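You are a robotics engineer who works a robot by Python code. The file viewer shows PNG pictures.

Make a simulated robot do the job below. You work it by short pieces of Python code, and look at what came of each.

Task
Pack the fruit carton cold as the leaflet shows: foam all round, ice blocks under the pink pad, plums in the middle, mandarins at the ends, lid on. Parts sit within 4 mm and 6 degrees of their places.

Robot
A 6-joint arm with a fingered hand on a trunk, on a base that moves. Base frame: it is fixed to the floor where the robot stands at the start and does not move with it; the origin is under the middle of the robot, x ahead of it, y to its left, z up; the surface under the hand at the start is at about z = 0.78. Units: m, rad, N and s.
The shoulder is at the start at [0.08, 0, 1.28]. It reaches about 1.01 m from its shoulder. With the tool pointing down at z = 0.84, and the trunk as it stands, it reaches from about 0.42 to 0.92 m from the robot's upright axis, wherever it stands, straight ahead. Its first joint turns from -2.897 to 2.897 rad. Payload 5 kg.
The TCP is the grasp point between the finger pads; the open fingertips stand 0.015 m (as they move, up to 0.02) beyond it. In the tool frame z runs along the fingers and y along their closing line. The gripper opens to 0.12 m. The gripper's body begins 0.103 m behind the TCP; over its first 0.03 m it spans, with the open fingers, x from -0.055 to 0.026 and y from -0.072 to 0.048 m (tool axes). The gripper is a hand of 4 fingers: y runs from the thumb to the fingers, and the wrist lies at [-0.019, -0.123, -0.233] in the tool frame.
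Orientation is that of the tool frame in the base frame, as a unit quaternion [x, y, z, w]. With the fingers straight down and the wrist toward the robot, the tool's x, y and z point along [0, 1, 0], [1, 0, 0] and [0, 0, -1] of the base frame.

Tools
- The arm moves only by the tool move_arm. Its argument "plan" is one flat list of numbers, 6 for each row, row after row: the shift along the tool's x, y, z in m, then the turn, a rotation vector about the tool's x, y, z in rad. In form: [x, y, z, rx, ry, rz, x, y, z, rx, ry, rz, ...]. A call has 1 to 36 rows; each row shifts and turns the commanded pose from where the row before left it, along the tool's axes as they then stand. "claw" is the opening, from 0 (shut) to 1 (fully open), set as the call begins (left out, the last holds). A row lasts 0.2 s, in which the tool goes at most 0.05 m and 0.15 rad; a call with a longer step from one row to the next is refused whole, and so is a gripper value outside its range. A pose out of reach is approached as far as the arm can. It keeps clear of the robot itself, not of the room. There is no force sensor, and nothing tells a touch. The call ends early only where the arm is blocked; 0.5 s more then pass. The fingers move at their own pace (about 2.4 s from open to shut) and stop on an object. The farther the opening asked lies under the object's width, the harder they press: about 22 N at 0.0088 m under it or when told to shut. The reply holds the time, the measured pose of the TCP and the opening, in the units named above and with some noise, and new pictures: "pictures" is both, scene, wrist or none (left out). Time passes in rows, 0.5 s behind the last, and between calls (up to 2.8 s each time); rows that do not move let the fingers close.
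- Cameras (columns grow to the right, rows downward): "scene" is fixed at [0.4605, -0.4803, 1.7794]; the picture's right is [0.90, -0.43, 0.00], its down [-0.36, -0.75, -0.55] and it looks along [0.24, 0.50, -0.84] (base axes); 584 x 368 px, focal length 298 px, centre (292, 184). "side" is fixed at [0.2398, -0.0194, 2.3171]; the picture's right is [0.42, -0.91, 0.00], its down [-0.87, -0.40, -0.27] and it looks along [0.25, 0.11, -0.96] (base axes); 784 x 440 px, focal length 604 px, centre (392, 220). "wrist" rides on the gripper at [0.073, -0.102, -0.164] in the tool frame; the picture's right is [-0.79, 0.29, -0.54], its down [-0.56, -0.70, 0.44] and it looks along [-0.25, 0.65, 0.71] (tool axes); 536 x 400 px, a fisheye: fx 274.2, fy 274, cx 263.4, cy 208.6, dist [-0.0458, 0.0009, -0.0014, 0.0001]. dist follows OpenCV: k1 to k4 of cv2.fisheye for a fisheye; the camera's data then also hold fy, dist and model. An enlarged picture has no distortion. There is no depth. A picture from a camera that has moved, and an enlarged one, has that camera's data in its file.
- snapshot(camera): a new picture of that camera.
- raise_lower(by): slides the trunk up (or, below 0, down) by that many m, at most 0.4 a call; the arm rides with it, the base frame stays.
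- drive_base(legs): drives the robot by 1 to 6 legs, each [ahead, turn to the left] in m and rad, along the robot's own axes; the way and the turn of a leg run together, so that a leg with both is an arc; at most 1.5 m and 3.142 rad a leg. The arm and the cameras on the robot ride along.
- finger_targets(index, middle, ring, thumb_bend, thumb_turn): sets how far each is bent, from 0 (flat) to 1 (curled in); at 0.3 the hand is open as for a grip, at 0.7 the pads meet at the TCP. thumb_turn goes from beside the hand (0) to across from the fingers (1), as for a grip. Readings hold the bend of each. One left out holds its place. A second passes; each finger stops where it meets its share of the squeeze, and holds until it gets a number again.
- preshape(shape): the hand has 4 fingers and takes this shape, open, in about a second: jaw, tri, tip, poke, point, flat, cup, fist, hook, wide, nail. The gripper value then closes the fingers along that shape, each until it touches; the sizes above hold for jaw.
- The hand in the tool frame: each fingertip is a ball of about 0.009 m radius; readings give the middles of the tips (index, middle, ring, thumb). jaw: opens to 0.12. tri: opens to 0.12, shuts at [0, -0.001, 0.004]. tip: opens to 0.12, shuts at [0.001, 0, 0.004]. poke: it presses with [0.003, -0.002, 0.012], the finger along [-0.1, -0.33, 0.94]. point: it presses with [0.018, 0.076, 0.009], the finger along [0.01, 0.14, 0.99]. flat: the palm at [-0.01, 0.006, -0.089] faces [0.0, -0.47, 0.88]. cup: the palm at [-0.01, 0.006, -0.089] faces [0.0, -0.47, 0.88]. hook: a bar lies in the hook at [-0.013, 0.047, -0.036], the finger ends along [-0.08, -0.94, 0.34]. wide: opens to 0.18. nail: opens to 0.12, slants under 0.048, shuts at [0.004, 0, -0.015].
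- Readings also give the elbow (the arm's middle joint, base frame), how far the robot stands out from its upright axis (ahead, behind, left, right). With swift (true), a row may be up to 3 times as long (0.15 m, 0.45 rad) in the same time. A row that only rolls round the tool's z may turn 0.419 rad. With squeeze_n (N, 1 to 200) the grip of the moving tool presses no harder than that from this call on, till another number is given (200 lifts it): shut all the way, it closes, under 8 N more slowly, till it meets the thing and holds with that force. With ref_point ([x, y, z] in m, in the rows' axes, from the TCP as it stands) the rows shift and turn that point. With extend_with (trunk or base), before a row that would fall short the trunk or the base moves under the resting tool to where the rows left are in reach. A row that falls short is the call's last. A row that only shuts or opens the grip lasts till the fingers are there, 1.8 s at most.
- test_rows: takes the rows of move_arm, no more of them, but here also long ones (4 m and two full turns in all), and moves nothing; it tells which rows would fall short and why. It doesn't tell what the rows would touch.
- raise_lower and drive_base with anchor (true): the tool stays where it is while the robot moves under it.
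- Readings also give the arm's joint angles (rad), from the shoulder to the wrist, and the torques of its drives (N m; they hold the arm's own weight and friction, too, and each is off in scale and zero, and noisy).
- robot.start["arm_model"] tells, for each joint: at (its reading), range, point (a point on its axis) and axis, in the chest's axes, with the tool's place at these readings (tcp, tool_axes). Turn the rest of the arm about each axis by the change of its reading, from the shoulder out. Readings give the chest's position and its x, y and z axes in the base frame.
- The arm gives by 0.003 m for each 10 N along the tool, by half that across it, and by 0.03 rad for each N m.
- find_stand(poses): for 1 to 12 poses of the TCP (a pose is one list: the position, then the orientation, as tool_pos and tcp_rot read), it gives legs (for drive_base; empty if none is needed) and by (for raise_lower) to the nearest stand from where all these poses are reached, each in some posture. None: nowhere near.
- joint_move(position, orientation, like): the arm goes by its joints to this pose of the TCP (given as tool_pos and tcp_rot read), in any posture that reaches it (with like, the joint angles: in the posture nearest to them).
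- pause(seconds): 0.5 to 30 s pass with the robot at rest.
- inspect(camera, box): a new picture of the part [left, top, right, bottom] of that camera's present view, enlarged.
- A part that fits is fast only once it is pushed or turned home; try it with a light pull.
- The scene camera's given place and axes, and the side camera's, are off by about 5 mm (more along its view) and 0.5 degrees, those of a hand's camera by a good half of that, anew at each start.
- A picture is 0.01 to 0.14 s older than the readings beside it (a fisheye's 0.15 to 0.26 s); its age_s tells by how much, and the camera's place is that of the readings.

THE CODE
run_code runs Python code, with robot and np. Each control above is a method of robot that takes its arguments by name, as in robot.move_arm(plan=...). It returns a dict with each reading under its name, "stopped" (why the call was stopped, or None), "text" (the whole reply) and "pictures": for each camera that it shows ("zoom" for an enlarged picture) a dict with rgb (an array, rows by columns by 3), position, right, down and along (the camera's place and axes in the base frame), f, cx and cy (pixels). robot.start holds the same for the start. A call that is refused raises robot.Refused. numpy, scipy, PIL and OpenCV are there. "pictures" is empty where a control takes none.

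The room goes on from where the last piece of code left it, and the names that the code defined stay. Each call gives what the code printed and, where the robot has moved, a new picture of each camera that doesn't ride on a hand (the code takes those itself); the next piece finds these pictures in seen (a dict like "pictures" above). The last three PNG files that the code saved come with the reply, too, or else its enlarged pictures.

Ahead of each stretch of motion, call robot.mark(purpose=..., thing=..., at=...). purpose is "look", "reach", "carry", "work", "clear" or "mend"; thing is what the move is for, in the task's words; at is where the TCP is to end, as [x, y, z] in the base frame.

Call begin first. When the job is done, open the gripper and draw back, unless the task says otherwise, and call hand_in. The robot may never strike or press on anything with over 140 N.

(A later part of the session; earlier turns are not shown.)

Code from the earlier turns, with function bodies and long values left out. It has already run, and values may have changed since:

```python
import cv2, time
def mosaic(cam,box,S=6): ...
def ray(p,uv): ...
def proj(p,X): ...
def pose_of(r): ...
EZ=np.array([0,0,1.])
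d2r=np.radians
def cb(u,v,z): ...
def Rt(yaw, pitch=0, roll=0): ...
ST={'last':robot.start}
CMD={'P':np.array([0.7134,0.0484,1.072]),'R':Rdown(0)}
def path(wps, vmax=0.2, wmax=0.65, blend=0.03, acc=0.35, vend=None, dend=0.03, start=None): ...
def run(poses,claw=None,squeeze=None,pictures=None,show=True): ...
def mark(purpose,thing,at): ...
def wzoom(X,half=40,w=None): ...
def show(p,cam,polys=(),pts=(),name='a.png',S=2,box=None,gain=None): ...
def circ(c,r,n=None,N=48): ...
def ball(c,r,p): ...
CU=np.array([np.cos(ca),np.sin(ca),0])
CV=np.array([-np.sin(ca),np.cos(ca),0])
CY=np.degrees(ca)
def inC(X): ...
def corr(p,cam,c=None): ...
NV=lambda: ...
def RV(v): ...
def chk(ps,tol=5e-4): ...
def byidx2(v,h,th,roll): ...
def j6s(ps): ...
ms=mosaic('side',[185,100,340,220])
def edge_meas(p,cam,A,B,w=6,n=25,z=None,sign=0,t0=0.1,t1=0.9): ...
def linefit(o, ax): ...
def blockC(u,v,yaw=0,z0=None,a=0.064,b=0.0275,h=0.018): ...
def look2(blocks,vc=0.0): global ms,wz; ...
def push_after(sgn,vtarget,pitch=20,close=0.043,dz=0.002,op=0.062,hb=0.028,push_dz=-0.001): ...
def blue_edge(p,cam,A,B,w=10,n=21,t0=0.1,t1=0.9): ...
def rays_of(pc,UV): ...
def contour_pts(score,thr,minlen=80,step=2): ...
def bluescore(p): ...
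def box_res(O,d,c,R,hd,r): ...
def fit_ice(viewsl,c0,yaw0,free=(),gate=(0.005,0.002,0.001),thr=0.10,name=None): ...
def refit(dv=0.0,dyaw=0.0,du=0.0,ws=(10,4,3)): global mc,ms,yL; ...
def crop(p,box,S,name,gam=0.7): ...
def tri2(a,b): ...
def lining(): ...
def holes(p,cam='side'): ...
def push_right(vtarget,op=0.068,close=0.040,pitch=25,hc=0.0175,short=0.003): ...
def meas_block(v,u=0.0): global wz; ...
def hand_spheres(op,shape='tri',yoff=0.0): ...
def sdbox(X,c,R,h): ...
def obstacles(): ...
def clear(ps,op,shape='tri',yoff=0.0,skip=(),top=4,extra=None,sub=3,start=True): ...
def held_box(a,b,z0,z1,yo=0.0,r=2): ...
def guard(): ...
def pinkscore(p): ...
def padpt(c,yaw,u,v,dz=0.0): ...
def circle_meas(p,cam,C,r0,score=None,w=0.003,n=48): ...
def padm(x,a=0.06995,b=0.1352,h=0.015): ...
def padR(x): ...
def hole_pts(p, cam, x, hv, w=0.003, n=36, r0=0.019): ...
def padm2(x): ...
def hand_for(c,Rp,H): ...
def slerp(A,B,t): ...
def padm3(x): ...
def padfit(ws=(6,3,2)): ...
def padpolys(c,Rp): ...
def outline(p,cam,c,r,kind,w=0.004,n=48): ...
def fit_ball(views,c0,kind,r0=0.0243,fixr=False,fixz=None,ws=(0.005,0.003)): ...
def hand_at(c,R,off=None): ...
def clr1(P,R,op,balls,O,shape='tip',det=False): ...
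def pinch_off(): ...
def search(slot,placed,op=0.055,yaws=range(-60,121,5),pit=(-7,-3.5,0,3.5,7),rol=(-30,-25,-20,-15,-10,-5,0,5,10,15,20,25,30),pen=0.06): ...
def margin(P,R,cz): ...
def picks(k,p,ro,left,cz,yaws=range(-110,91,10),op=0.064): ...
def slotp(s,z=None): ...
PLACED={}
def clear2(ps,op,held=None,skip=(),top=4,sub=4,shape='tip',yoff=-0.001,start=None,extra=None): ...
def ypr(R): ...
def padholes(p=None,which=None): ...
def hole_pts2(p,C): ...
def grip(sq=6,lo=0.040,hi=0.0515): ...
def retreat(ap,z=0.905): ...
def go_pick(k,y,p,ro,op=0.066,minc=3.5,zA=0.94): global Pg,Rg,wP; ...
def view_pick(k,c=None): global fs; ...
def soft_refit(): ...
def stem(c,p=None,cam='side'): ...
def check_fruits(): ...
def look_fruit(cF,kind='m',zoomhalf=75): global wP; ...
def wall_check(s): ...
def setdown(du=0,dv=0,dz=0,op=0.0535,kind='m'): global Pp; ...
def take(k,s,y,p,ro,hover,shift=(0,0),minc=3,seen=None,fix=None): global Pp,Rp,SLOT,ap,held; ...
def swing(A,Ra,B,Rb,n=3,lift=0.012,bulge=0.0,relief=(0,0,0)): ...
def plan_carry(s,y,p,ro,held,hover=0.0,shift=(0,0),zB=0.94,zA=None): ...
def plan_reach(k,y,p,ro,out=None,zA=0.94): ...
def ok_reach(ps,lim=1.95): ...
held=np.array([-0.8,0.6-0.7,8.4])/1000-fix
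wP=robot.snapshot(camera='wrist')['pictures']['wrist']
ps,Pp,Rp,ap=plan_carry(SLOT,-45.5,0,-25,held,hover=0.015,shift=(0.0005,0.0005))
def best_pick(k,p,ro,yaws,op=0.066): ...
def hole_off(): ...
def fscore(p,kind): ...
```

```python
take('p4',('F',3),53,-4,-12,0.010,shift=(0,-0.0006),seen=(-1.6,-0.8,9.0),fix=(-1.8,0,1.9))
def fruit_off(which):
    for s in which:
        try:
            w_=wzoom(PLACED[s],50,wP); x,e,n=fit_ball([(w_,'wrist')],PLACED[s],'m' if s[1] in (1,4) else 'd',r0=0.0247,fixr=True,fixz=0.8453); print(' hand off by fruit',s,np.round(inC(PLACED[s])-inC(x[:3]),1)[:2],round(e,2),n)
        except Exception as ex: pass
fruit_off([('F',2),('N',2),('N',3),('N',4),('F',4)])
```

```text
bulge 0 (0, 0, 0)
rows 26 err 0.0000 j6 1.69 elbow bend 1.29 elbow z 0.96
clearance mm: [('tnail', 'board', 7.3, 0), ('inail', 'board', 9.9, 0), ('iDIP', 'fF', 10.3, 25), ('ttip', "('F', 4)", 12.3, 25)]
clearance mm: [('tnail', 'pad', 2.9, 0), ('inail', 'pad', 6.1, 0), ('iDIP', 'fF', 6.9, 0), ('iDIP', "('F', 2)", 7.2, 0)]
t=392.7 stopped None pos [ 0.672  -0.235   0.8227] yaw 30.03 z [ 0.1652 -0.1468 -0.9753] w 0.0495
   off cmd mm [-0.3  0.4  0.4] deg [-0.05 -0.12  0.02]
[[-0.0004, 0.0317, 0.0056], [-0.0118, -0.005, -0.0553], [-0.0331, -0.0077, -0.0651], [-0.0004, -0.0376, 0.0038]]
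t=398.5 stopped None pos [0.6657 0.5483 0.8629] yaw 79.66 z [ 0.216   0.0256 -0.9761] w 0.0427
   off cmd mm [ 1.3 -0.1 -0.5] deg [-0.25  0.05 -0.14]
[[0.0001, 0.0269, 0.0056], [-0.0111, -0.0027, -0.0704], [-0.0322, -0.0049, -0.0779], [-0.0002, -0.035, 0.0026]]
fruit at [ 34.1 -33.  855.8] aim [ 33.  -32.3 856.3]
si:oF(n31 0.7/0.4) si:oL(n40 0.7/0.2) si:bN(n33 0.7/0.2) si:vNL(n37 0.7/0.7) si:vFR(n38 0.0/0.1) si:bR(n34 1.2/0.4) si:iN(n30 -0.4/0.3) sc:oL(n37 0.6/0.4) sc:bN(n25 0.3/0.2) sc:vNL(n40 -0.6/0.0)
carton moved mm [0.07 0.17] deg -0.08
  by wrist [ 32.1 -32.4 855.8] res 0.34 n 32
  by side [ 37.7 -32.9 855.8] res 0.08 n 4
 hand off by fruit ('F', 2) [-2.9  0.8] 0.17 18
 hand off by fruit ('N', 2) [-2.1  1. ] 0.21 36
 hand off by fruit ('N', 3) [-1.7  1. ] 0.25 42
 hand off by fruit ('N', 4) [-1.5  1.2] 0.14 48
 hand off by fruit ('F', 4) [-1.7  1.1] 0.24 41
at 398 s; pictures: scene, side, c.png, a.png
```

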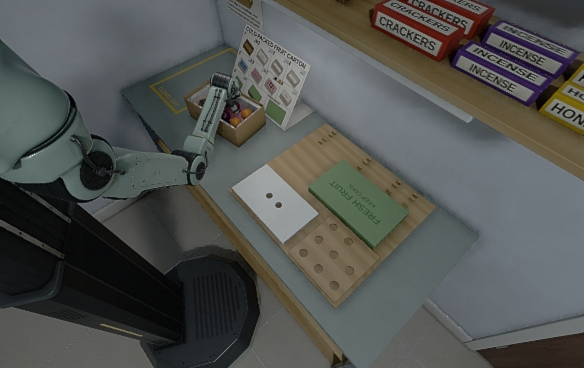

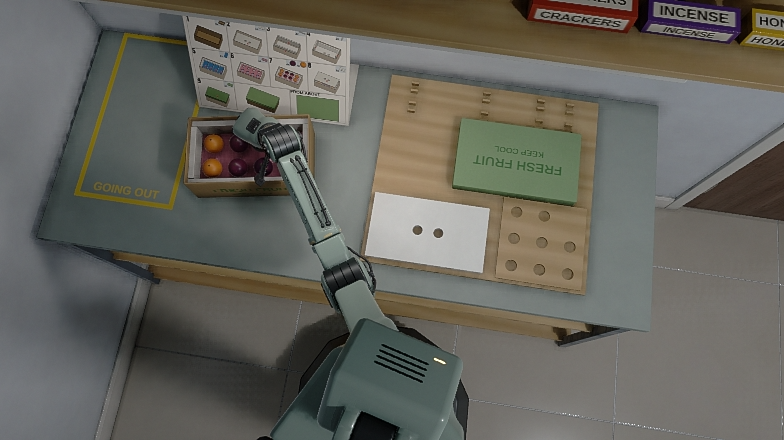

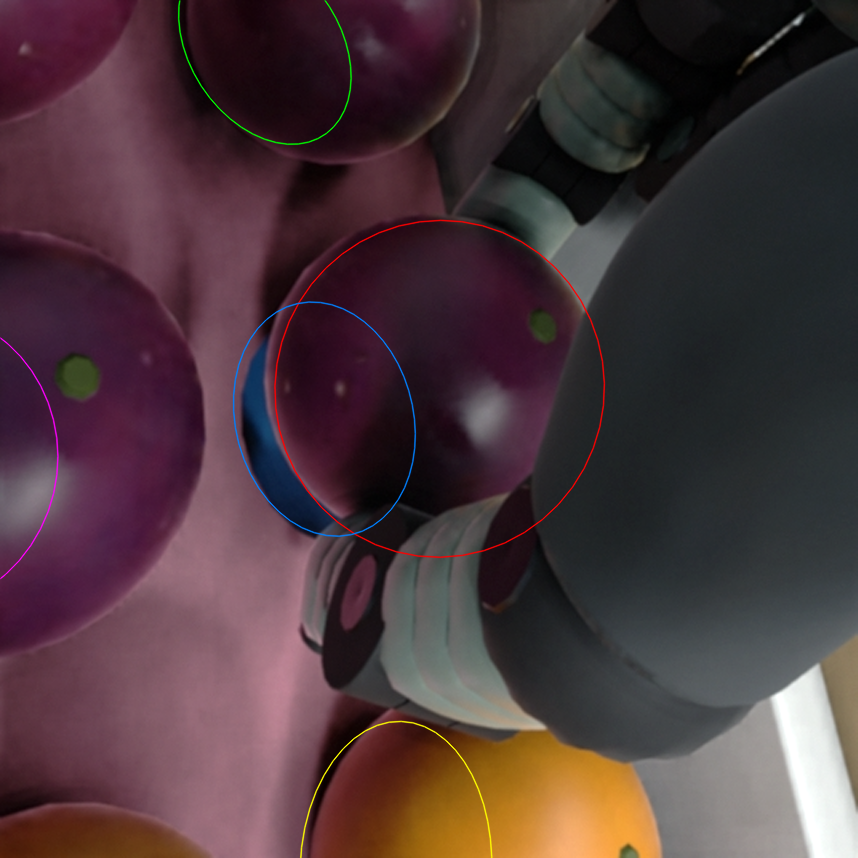

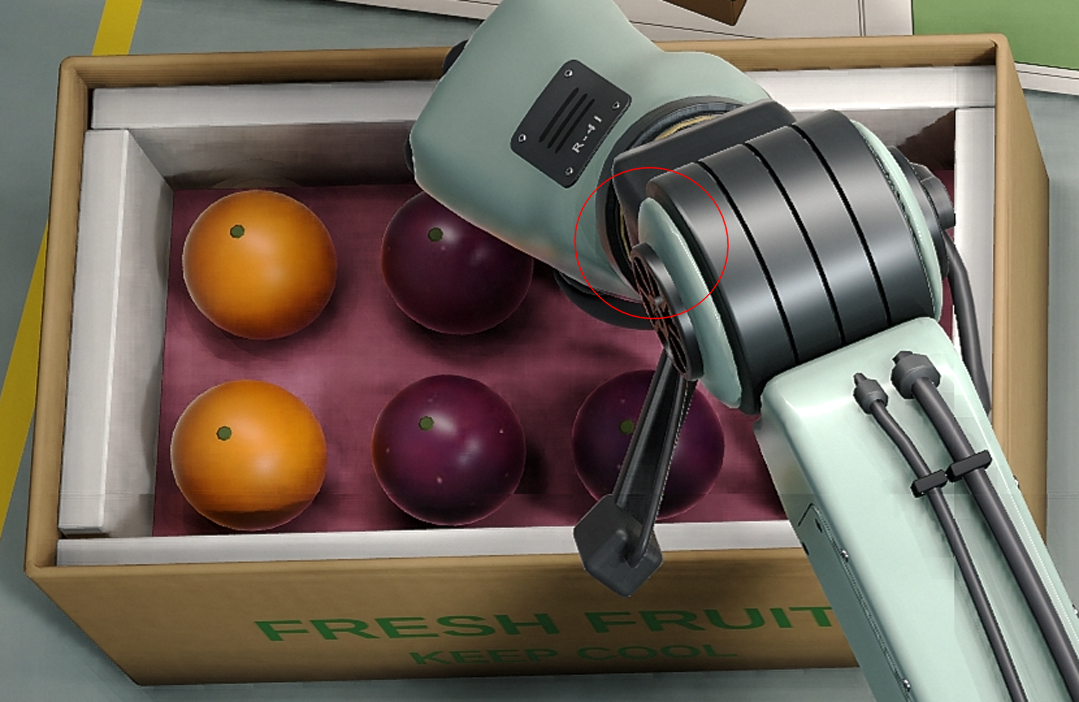

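```python
def stem_w(c,kind='p'):
    wz=wzoom(c,50,wP); x,e,n=fit_ball([(wz,'wrist')],c,kind,r0=0.0247,fixr=True,fixz=c[2]); c=x[:3]
    q=corr(wz,'wrist'); u=proj(q,c+0.025*EZ); a=wz['rgb'].astype(float); x0,y0=max(int(u[0])-50,0),max(int(u[1])-50,0); s=a[y0:y0+100,x0:x0+100]
    m=(s[...,1]>s[...,0]*1.05)&(s[...,1]>s[...,2]*1.3)
    ys,xs=np.nonzero(m); O,D=ray(q,np.array([x0+xs.mean()+0.5,y0+ys.mean()+0.5])); D=D/np.linalg.norm(D); b=(c-O)@D; h=np.sqrt(max(0.025**2-(np.linalg.norm(c-O)**2-b*b),0)); nn=(O+D*(b-h)-c)/0.025
    print('  centre',np.round(inC(c),1),'res %.2f'%e,'stem',np.round(np.degrees([np.arcsin(nn@CU),np.arcsin(nn@CV)]),1),m.sum()); return c,nn
P,R=pose_of(ST['last'])
cw,nn=stem_w(P+R@held); stem_w(PLACED[('N',3)],'d'); stem_w(PLACED[('N',2)],'d')
```

```text
centre [ 32.1 -32.3 855.8] res 0.36 stem [-3.1  4.7] 546
  centre [-32.4 -33.2 845.3] res 0.26 stem [-7.5  4. ] 911
  centre [-31.9  33.1 845.3] res 0.20 stem [-1.2  2.3] 535
at 398 s; pictures: 1315_zoom.png, 1316_zoom.png, 1317_zoom.png
```

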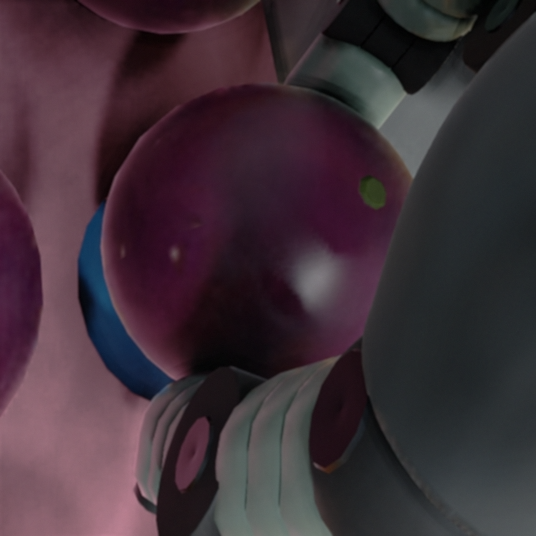

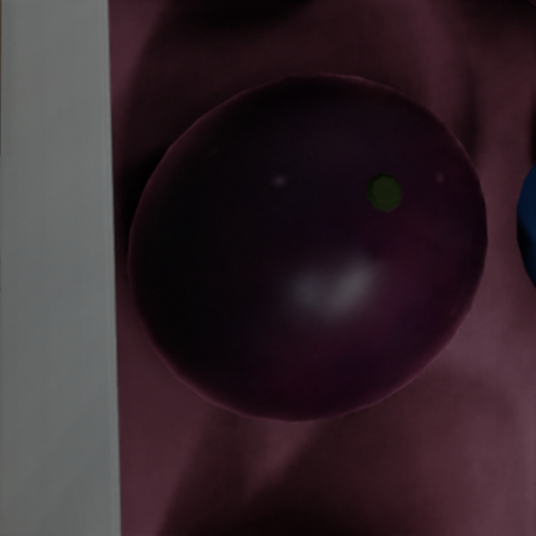

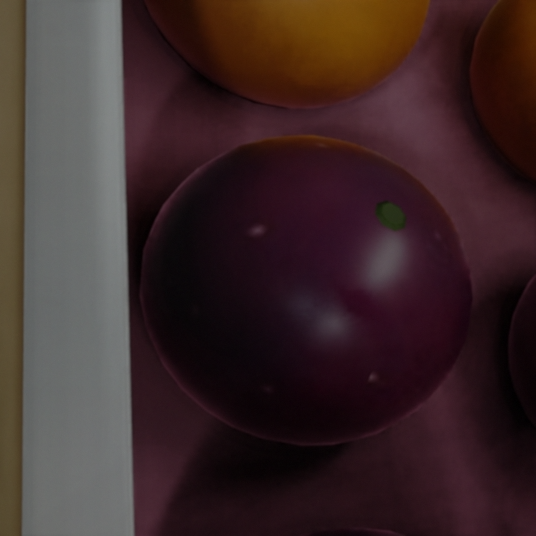

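```python
P,R=pose_of(ST['last']); held=R.T@(cw-P)
n2=EZ+np.tan(d2r(-2.0))*CU+np.tan(d2r(4.0))*CV; n2/=np.linalg.norm(n2); ax=np.cross(n2,EZ)
Rn=RV(ax)@Rp
# true fruit now (30.5,-31.4,855.8): move it to the seat
cmd_c=CMD['P']+Rp@held; d=slotp(('F',3),0.8456)-cb(0.0305,-0.0314,0.8558)
Pn=cmd_c+d-Rn@held
print(ypr(Rn)-[CY,0,0]); assert clear2([(Pn+(-1.5*CU+0.5*CV)/1000,Rn)],0.0535,top=5,skip=('pad',))>1.5
Pp,Rp=Pn,Rn
setdown(0,0,0,kind='p'); stem_w(PLACED[('F',3)])
```

```text
[52.6504 -5.9782 -7.982 ]
clearance mm: [('rPIP', 'cF', 5.0, 0), ('iDIP', 'fF', 5.1, 0), ('itip', 'fF', 7.2, 0), ('inail', 'fF', 8.4, 0), ('ttip', "('F', 4)", 9.0, 0)]
t=399.4 stopped None pos [0.6675 0.5493 0.8529] yaw 79.37 z [ 0.1596  0.0766 -0.9842] w 0.0427
   off cmd mm [-0.8  0.3 -0.3] deg [ 0.06 -0.24 -0.11]
fruit at [ 34.  -31.7 845.8]
t=400.9 stopped None pos [0.6677 0.5494 0.8527] yaw 79.37 z [ 0.1596  0.0766 -0.9842] w 0.053
   off cmd mm [-0.6  0.4 -0.5] deg [ 0.06 -0.24 -0.11]
[[-0.0009, 0.0352, 0.0047], [-0.0108, -0.0042, -0.0596], [-0.0333, -0.0075, -0.0679], [0.0003, -0.0373, 0.0032]]
si:oF(n25 0.7/0.4) si:oL(n40 0.7/0.2) si:bN(n35 0.7/0.2) si:vNL(n38 0.8/0.7) si:vFR(n38 0.0/0.1) si:bR(n26 1.4/0.6) si:iN(n33 -0.5/0.3) sc:oL(n33 0.7/0.4) sc:bN(n26 0.4/0.2) sc:vNL(n40 -0.5/0.0)
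carton moved mm [0.09 0.16] deg -0.06
  by wrist [ 33.2 -32.5 845.3] res 0.43 n 30
  by side [ 34.5 -32.  845.3] res 0.26 n 11
  centre [ 33.6 -32.6 845.3] res 0.70 stem [-5.9  3.5] 586
at 401 s; pictures: scene, side, c.png, a.png
```

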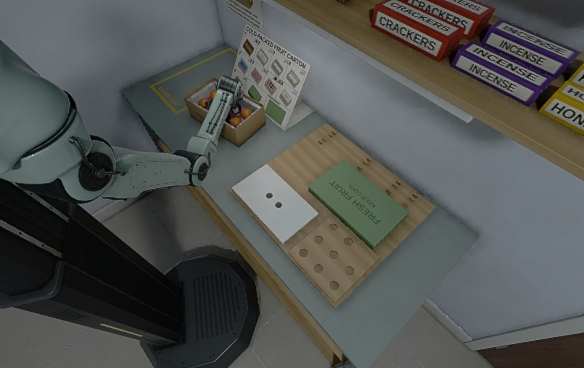

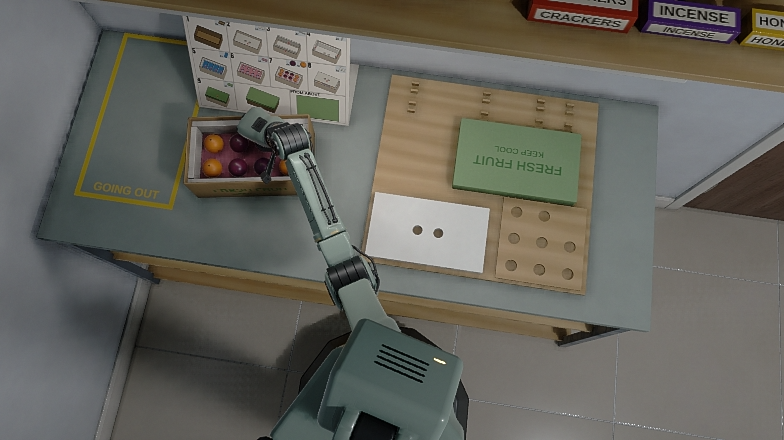

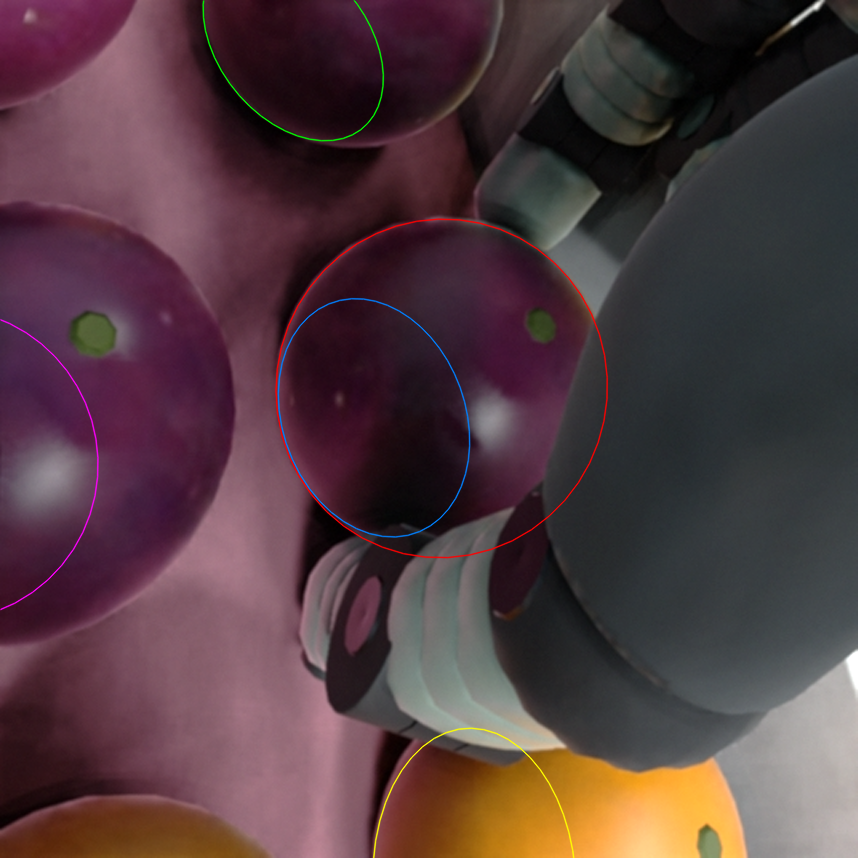

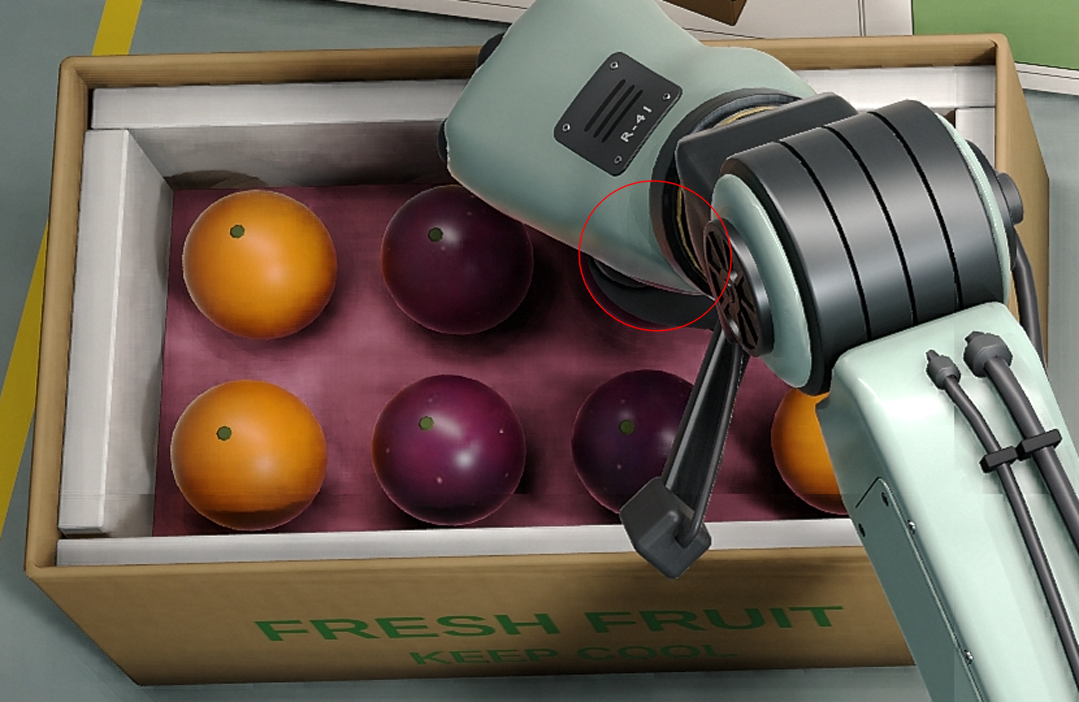

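```python
wP=robot.snapshot(camera='wrist')['pictures']['wrist']
cw,nn=stem_w(PLACED[('F',3)],'d'); stem_w(PLACED[('N',3)],'d'); stem_w(PLACED[('N',2)],'d'); stem_w(PLACED[('F',4)],'m')
wz=wzoom(PLACED[('F',3)],40,wP); q=corr(wz,'wrist'); c=PLACED[('F',3)]
show(wz,'wrist',[ball(c,0.025,q)]+[circ(c+0.025*np.cos(d2r(a))*EZ,0.025*np.sin(d2r(a))) for a in (6,)],pts=[c+0.025*EZ],name='c.png',S=2,gain=2.2)
mc=mosaic('scene',[178,70,275,160]); show(mc,'scene',[circ(PLACED[s]+0.025*EZ,0.0026) for s in PLACED],name='b.png',S=3,box=(50,100,480,420),gain=2)
```

```text
centre [ 33.2 -31.2 845.3] res 0.71 stem [-5.2  0.4] 587
  centre [-33.4 -31.4 845.3] res 0.21 stem [-8.1  3.7] 1005
  centre [-33.2  34.9 845.3] res 0.11 stem [-1.4  1.9] 539
  centre [ 34.5 -97.8 845.3] res 0.16 stem [ 3.7 -2.2] 320
at 401 s; pictures: c.png, b.png
```

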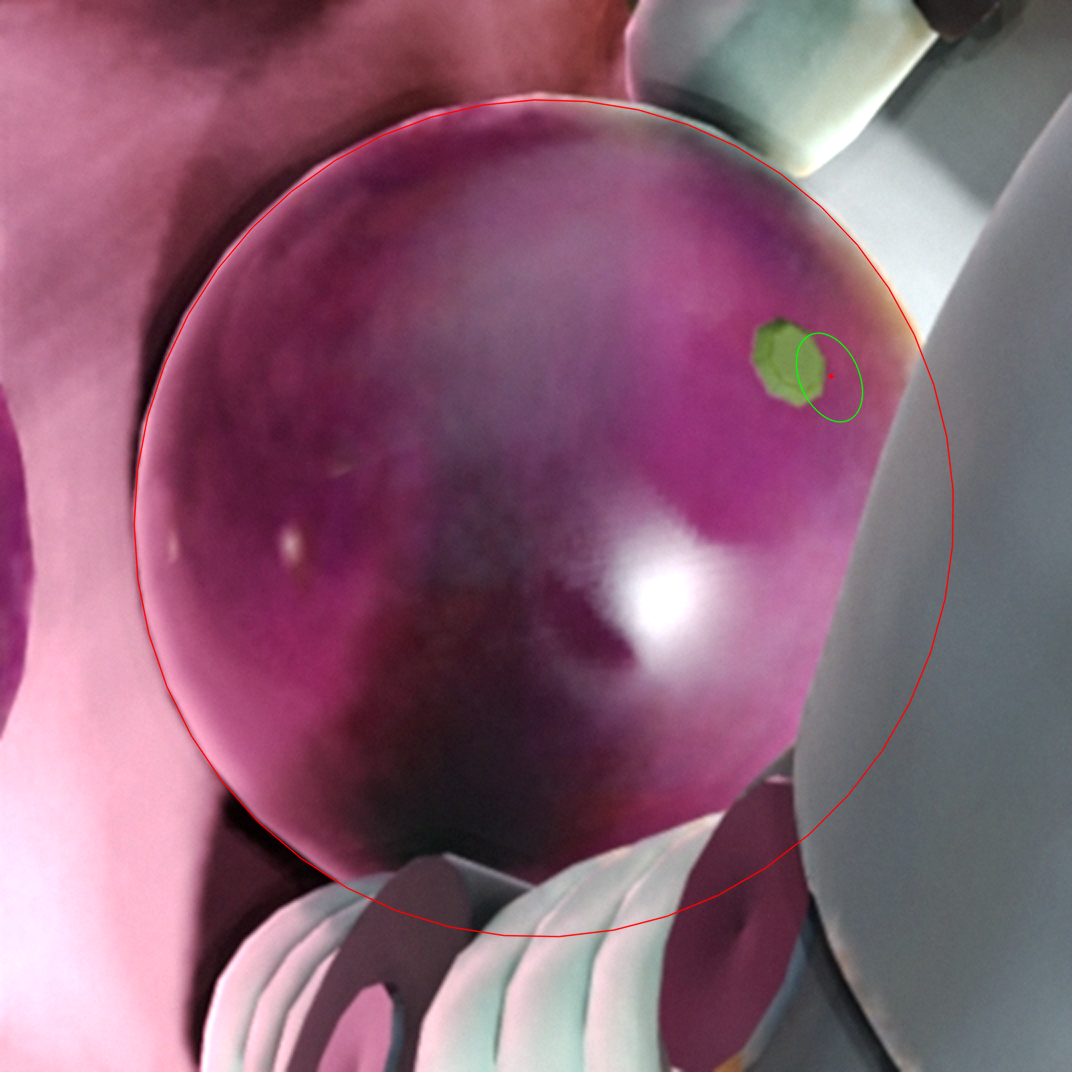

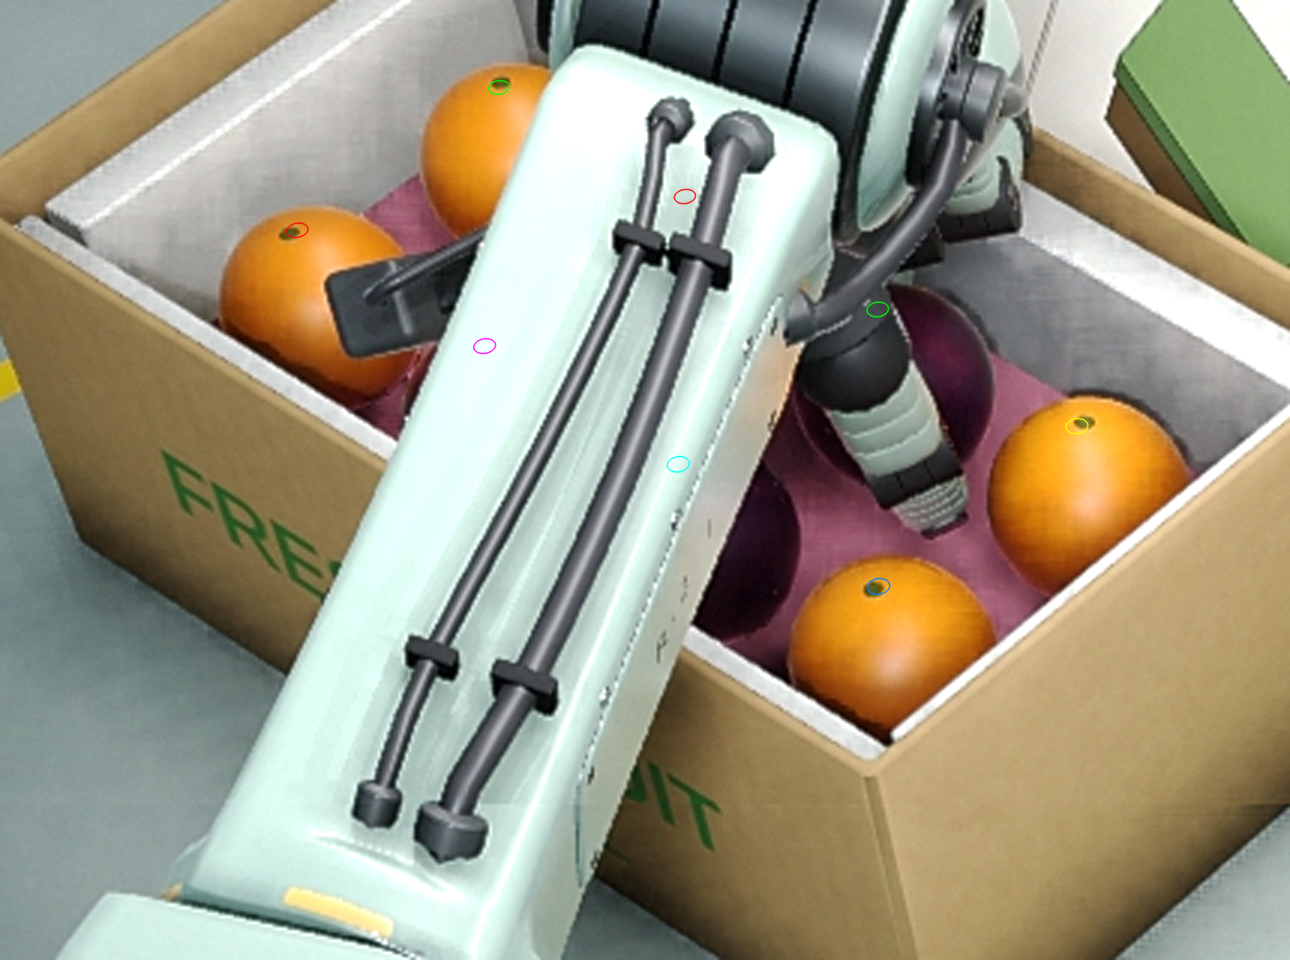

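```python
def rot_about(P,R,c,w): return c+RV(w)@(P-c),RV(w)@R
def upright(tu,tv):
    n=EZ+np.tan(d2r(tu))*CU+np.tan(d2r(tv))*CV; n/=np.linalg.norm(n); a=np.cross(n,EZ); return a/np.linalg.norm(a)*np.arcsin(np.linalg.norm(a))
P,R=pose_of(ST['last']); c=PLACED[('F',3)]; hF=R.T@(c-P); print('fruit in tool',np.round(1000*hF,1))
cc=CMD['P']+CMD['R']@hF; w=upright(-6.8,2.3)
for f in (-0.6,0,0.4,0.6,1.0):
    Pq,Rq=rot_about(P,R,c,w*f); print(f,np.round(ypr(Rq)-[CY,0,0],1),end=' '); clear2([(Pq,Rq)],0.053 if f<=0 else 0.046,start=(Pq,Rq),skip=("('F', 3)",))
c3=PLACED[('N',3)]; w3=upright(-7.0,4.0)
for y,p,ro in ((57,0,4),(57,0,2),(58,-2,4),(59,0,2),(57,-2,6)):
    Rq=Rt(CY+y,p,ro); Pq=hand_at(c3,Rq); print(y,p,ro,end=' '); clear2([(Pq,Rq)],0.057,start=(Pq+0.04*EZ,Rq),skip=("('N', 3)",),top=3)
    Pq,Rq=rot_about(Pq,Rq,c3,w3); print('   ->',np.round(ypr(Rq)-[CY,0,0],1),end=' '); clear2([(Pq,Rq)],0.0535,start=(Pq,Rq),skip=("('N', 3)",),top=3)
```

```text
fruit in tool [ 2.1 -2.6  6.9]
-0.6 [ 53.1  -7.4 -12.3] clearance mm: [('tnail', 'pad', 0.1, 0), ('iDIP', 'fF', 5.7, 0), ('ttip', 'pad', 6.0, 0), ('itip', 'fF', 6.5, 0)]
0 [52.6 -6.1 -8.2] clearance mm: [('tnail', 'pad', 0.7, 0), ('rPIP', 'cF', 4.1, 0), ('iDIP', 'fF', 4.1, 0), ('itip', 'fF', 6.1, 0)]
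0.4 [52.3 -5.1 -5.5] clearance mm: [('rPIP', 'cF', 0.8, 0), ('tnail', 'pad', 1.3, 0), ('iDIP', 'fF', 4.6, 0), ('inail', 'pad', 5.4, 0)]
0.6 [52.2 -4.7 -4.1] clearance mm: [('rPIP', 'cF', -0.8, 0), ('tnail', 'pad', 1.5, 0), ('iDIP', 'fF', 4.1, 0), ('inail', 'pad', 5.0, 0)]
1.0 [52.  -3.7 -1.4] clearance mm: [('rPIP', 'cF', -4.0, 0), ('tnail', 'pad', 2.0, 0), ('iDIP', 'fF', 3.1, 0), ('inail', 'pad', 4.4, 0)]
57 0 4 clearance mm: [('inail', 'pad', 3.1, 0), ('tIP', 'fN', 3.9, 0), ('tnail', 'pad', 5.1, 0)]
   -> [57.   0.5 12. ] clearance mm: [('inail', 'pad', 2.8, 0), ('rPIP', "('F', 3)", 3.5, 0), ('tnail', 'pad', 5.2, 0)]
57 0 2 clearance mm: [('tIP', 'fN', 3.1, 0), ('inail', 'pad', 3.1, 0), ('tnail', 'pad', 5.1, 0)]
   -> [57.   0.5 10. ] clearance mm: [('inail', 'pad', 2.7, 0), ('tnail', 'pad', 5.2, 0), ('rPIP', "('F', 3)", 5.4, 0)]
58 -2 4 clearance mm: [('tnail', 'pad', 3.6, 0), ('tIP', 'fN', 4.1, 0), ('inail', 'pad', 4.5, 0)]
   -> [57.7 -1.7 12. ] clearance mm: [('tnail', 'pad', 3.8, 0), ('tIP', "('N', 4)", 4.2, 0), ('inail', 'pad', 4.2, 0)]
59 0 2 clearance mm: [('inail', 'pad', 3.1, 0), ('tIP', 'fN', 4.5, 0), ('ttip', "('N', 4)", 4.7, 0)]
   -> [59.   0.2 10. ] clearance mm: [('inail', 'pad', 2.9, 0), ('tnail', 'pad', 5.0, 0), ('ttip', "('N', 4)", 5.1, 0)]
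57 -2 6 clearance mm: [('tnail', 'pad', 3.6, 0), ('tIP', 'fN', 4.2, 0), ('inail', 'pad', 4.6, 0)]
   -> [56.8 -1.5 14. ] clearance mm: [('rPIP', "('F', 3)", 2.9, 0), ('tnail', 'pad', 3.9, 0), ('tIP', "('N', 4)", 4.0, 0)]
at 401 s; pictures: none, as the robot has not moved
```

```python
off=CMD['P']-pose_of(ST['last'])[0]
_,R1=rot_about(CMD['P'],CMD['R'],c,-0.7*w); P1=c-R1@np.array([0.0006,-0.0015,0.0082])+off
mark('mend','plum',P1)
assert clear2([(P1-off,R1)],0.053,skip=("('F', 3)",'pad'))>2.5
r=run([((CMD['P']+P1)/2,slerp(CMD['R'],R1,0.5)),(P1,R1)])
r=grip()
cc=c+off; ps=[]
for f,dz in ((0.1,0.0006),(0.4,0.0008),(0.75,0.0006),(0.92,0.0)):
    Pq,Rq=rot_about(P1,R1,cc,w*f); ps.append((Pq+dz*EZ,Rq))
r=run(ps,pictures='wrist')
def stem_view(c,name='c.png'):
    global wP
    wP=robot.snapshot(camera='wrist')['pictures']['wrist']; wz=wzoom(c,40,wP); q=corr(wz,'wrist')
    show(wz,'wrist',[ball(c,0.025,q)]+[circ(c+0.025*np.cos(d2r(a))*EZ,0.025*np.sin(d2r(a))) for a in (6,)],pts=[c+0.025*EZ],name=name,S=2,gain=2.2)
stem_view(c)
```

```text
clearance mm: [('iDIP', 'fF', 4.8, 0), ('rPIP', 'cF', 5.8, 0), ('itip', 'fF', 6.5, 0), ('inail', 'fF', 7.6, 0)]
t=401.9 stopped None pos [0.6657 0.5485 0.8531] yaw 79.84 z [ 0.2413  0.0844 -0.9668] w 0.0529
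   off cmd mm [-0.   0.4 -0.9] deg [-0.18 -0.05 -0.19]
t=403.0 stopped None pos [0.6657 0.5483 0.8528] yaw 79.84 z [ 0.2413  0.0844 -0.9668] w 0.0416
   off cmd mm [-0.   0.2 -1.2] deg [-0.18 -0.05 -0.19]
[[-0.0002, 0.029, 0.0052], [-0.0117, -0.0048, -0.0606], [-0.0325, -0.0074, -0.0712], [0.0, -0.033, 0.0037]]
t=404.2 stopped None pos [0.6661 0.5481 0.8531] yaw 79.14 z [ 0.1306  0.0654 -0.9893] w 0.0426
   off cmd mm [-0.6 -0.1 -1. ] deg [-0.37 -0.11 -0.18]
at 404 s; pictures: scene, side, c.png
```

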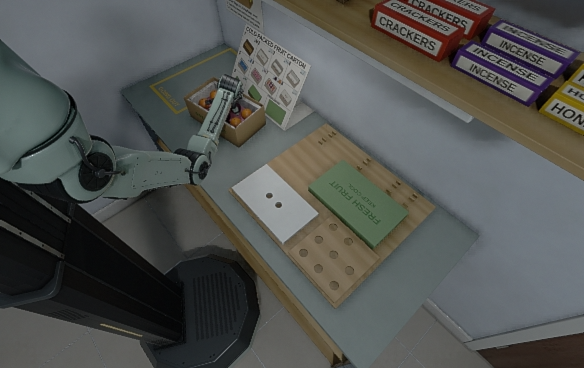

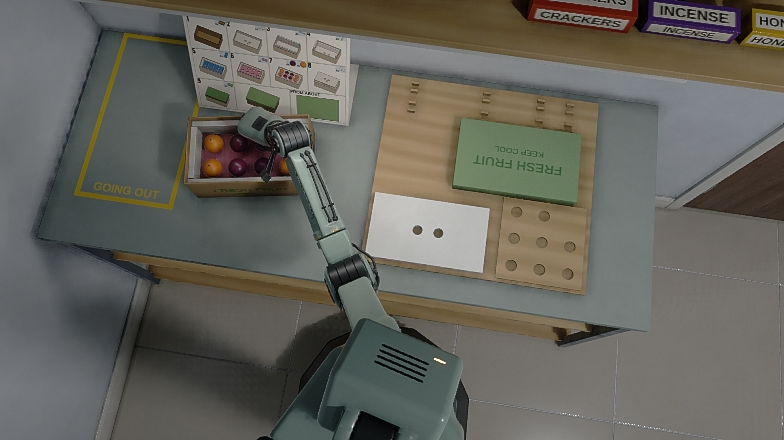

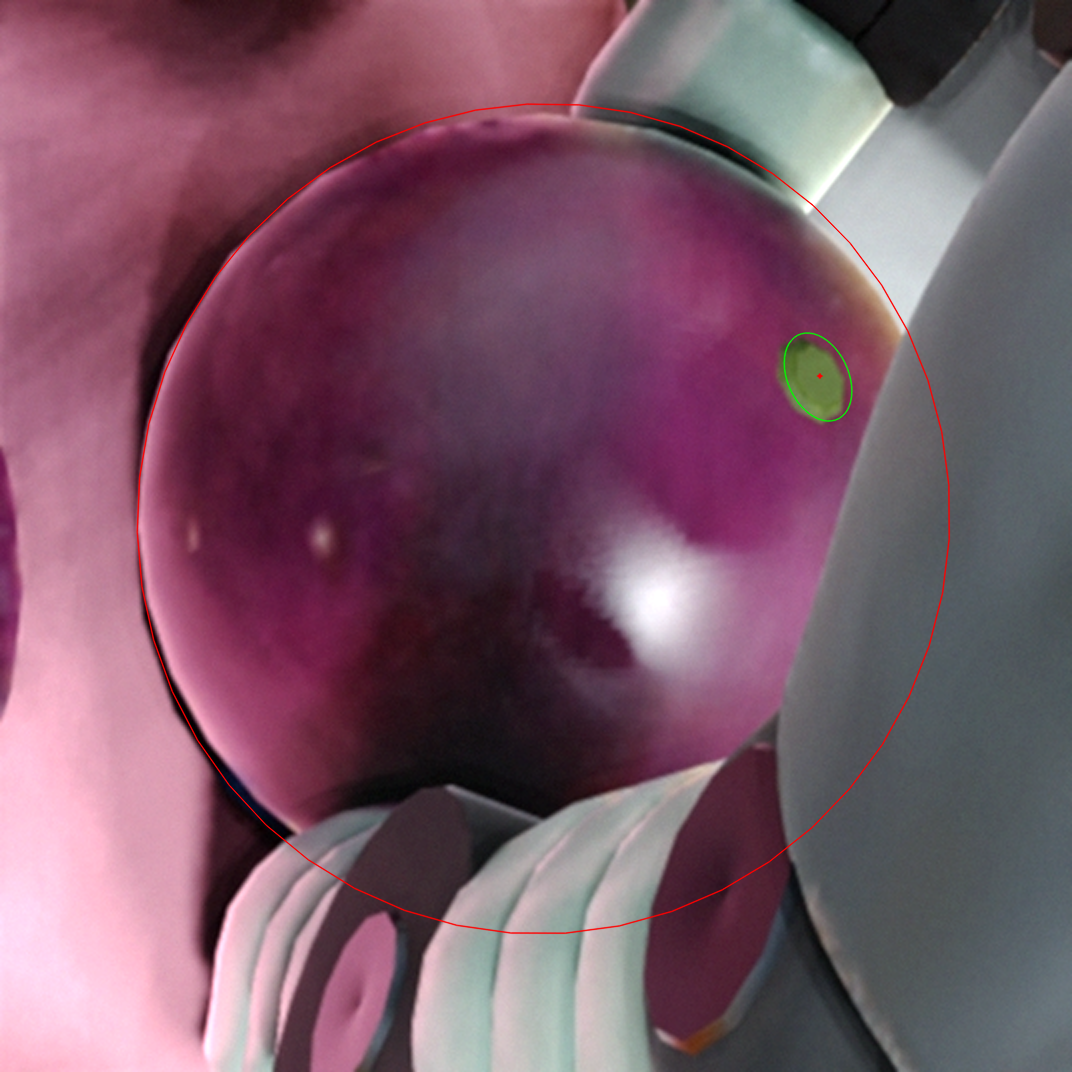

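```python
mark('clear','plum',CMD['P']+0.04*EZ)
r=run([(CMD['P'],CMD['R'])],claw=0.0555/0.12,pictures='wrist'); stem_view(c,'b.png')
R3=Rt(CY+58,-1,3); P3=c3-R3@np.array([0.0005,-0.0015,0.0082])+np.array([0.0003,-0.0008,0.0005])
A=CMD['P']+np.array([-0.002,-0.001,0.05]); B=P3+np.array([0.001,0,0.05])
ps=path([(A,CMD['R']),(B,R3),(P3,R3)],vmax=0.12,blend=0.012,acc=0.25,vend=0.04,dend=0.02)
chk(ps); assert clear2(ps,0.0555,top=6,skip=('pad',))>0.8
mark('mend','plum',P3)
r=run(ps,pictures='wrist'); P,R=pose_of(r); print('fruit in tool',np.round(1000*R.T@(c3-P),1)); stem_view(c3)
```

```text
t=405.6 stopped None pos [0.6671 0.5485 0.8537] yaw 79.15 z [ 0.1308  0.0674 -0.9891] w 0.0546
   off cmd mm [ 0.4  0.3 -0.4] deg [-0.25 -0.12 -0.17]
rows 11 err 0.0000 j6 1.43 elbow bend 1.25 elbow z 1.03
clearance mm: [('itip', "('N', 3)", 2.7, 10), ('ttip', "('F', 3)", 3.0, 0), ('ttip', "('N', 3)", 3.4, 10), ('itip', "('F', 3)", 3.4, 0), ('tIP', 'fN', 4.4, 10), ('iDIP', 'fF', 4.6, 0)]
t=408.3 stopped None pos [0.6061 0.5183 0.8537] yaw 84.93 z [-0.0511  0.0203 -0.9985] w 0.0553
   off cmd mm [-0.8  0.6 -0.3] deg [-0.1   0.03  0.13]
fruit in tool [-0.  -1.3  8.4]
at 408 s; pictures: scene, side, b.png, c.png
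```

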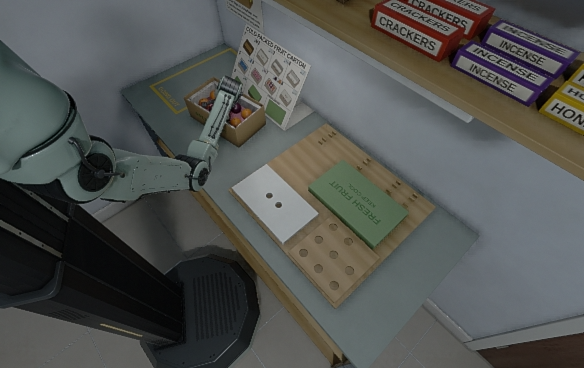

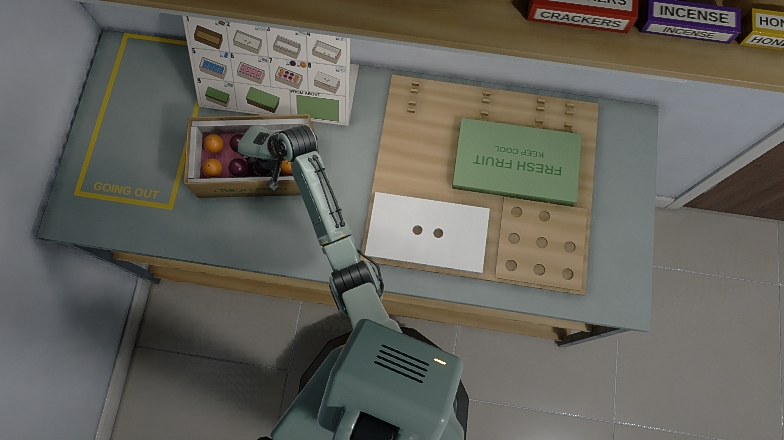

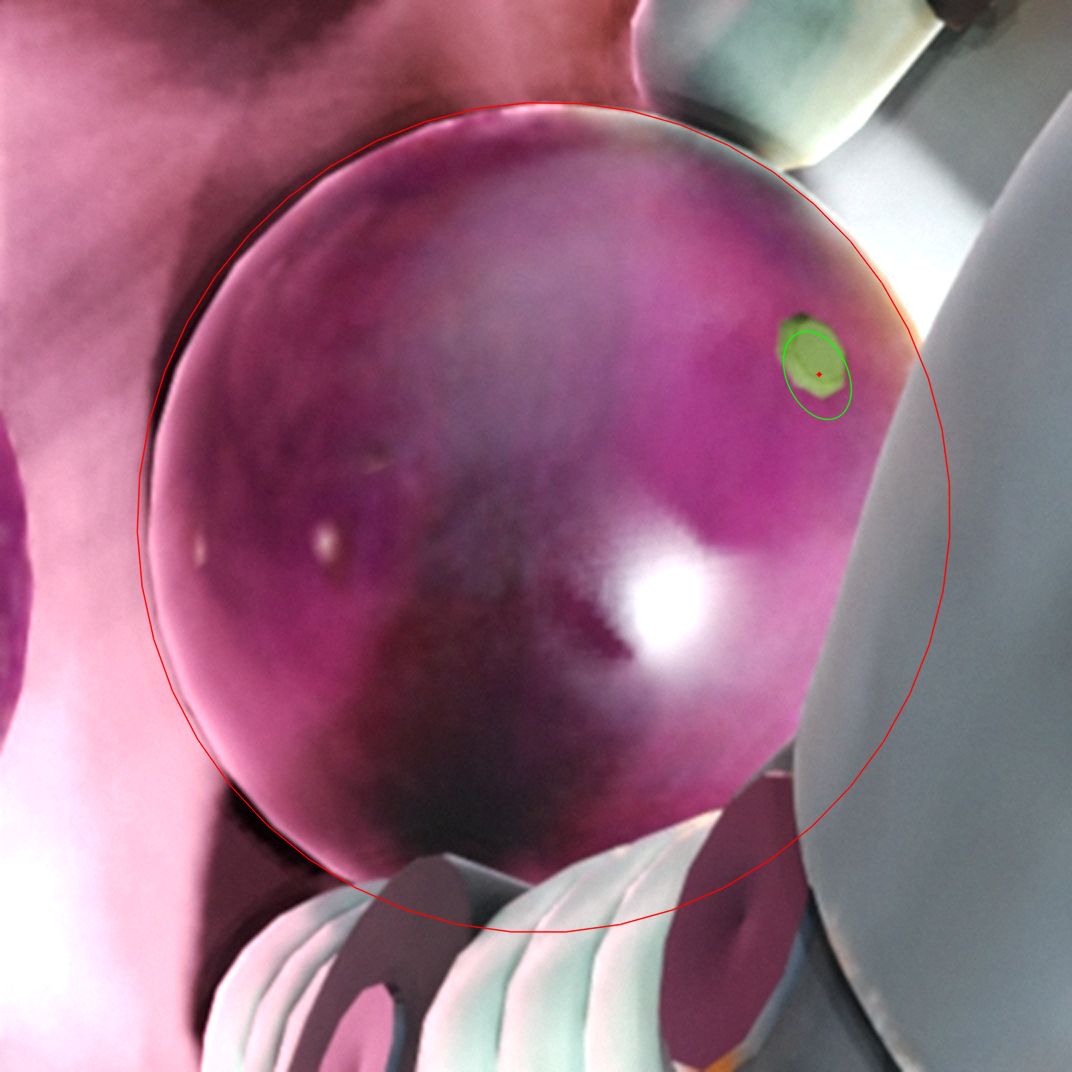

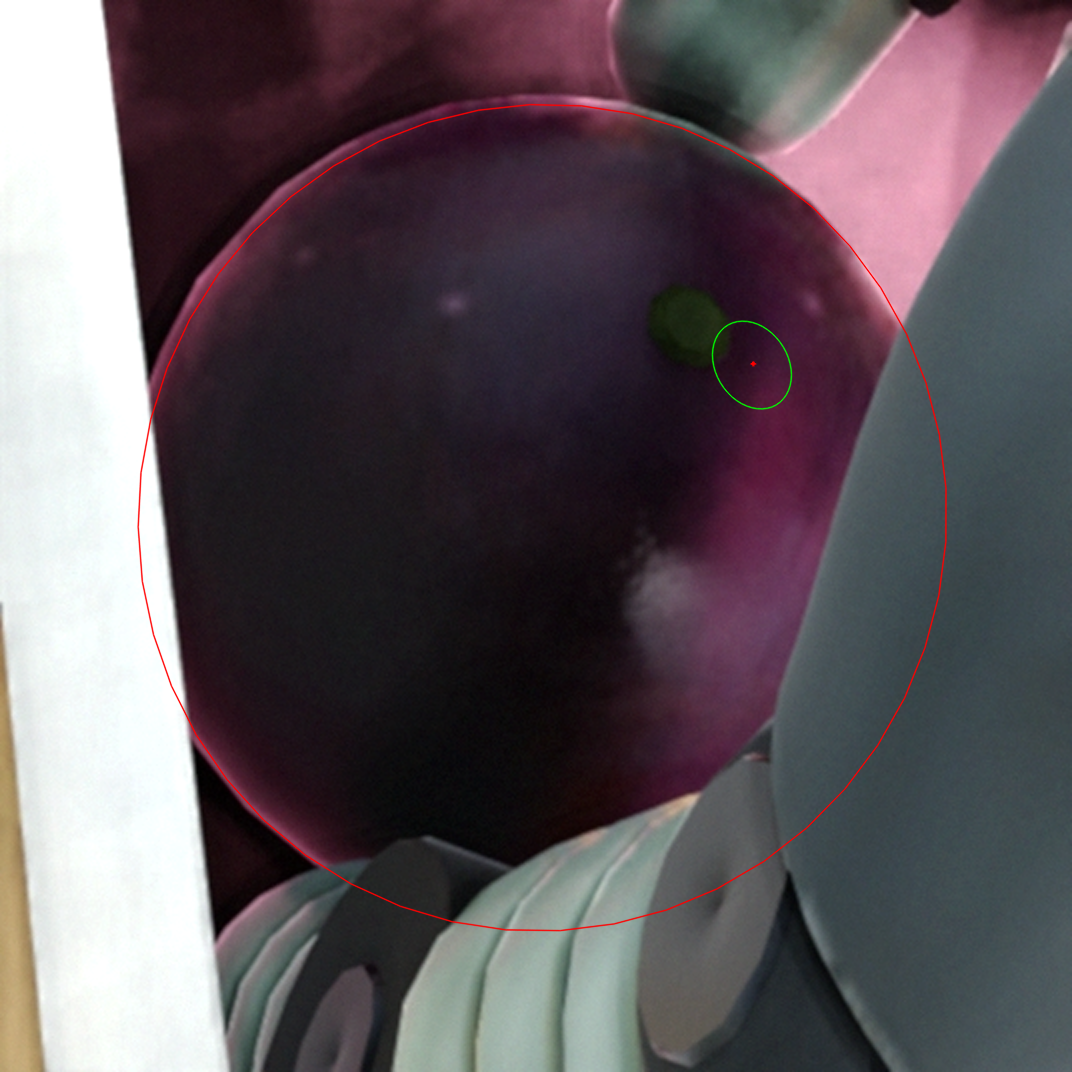

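```python
P1,R1=CMD['P'].copy(),CMD['R'].copy(); off=P1-pose_of(ST['last'])[0]; cc=c3+off
w3=upright(-7.6,5.2); ps=[]
for f,dz in ((0.1,0.0004),(0.4,0.0006),(0.78,0.0003),(1.0,-0.0003)):
    Pq,Rq=rot_about(P1,R1,cc,w3*f); ps.append((Pq+dz*EZ,Rq))
print(ypr(ps[-1][1])-[CY,0,0]); assert clear2([(p-off,R_) for p,R_ in ps],0.0535,skip=("('N', 3)",'pad'))>2
r=grip()
r=run(ps,pictures='wrist'); stem_view(c3,'b.png')
mark('clear','plum',CMD['P']+0.05*EZ)
r=run([(CMD['P'],CMD['R'])],claw=0.0545/0.12,pictures='wrist'); stem_view(c3)
```

```text
[57.8113 -1.3533 12.1698]
clearance mm: [('tIP', 'fN', 4.6, 0), ('tIP', "('N', 4)", 5.1, 3), ('rPIP', "('F', 3)", 5.2, 3), ('ttip', "('N', 4)", 5.9, 0)]
t=409.6 stopped None pos [0.6063 0.5185 0.8536] yaw 84.93 z [-0.0511  0.0203 -0.9985] w 0.0447
   off cmd mm [-0.6  0.8 -0.4] deg [-0.1   0.03  0.13]
[[0.0005, 0.0298, 0.0053], [-0.0109, -0.0037, -0.0627], [-0.0332, -0.0076, -0.0711], [0.0, -0.0337, 0.0032]]
t=410.9 stopped None pos [0.6083 0.5187 0.8526] yaw 84.78 z [-0.2031  0.0428 -0.9782] w 0.0437
   off cmd mm [ 0.   1.2 -0.9] deg [ 0.04 -0.28  0.16]
t=412.4 stopped None pos [0.6085 0.5187 0.8527] yaw 84.78 z [-0.2031  0.0428 -0.9782] w 0.0539
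   off cmd mm [ 0.2  1.2 -0.8] deg [ 0.04 -0.28  0.16]
at 412 s; pictures: scene, side, b.png, c.png
```

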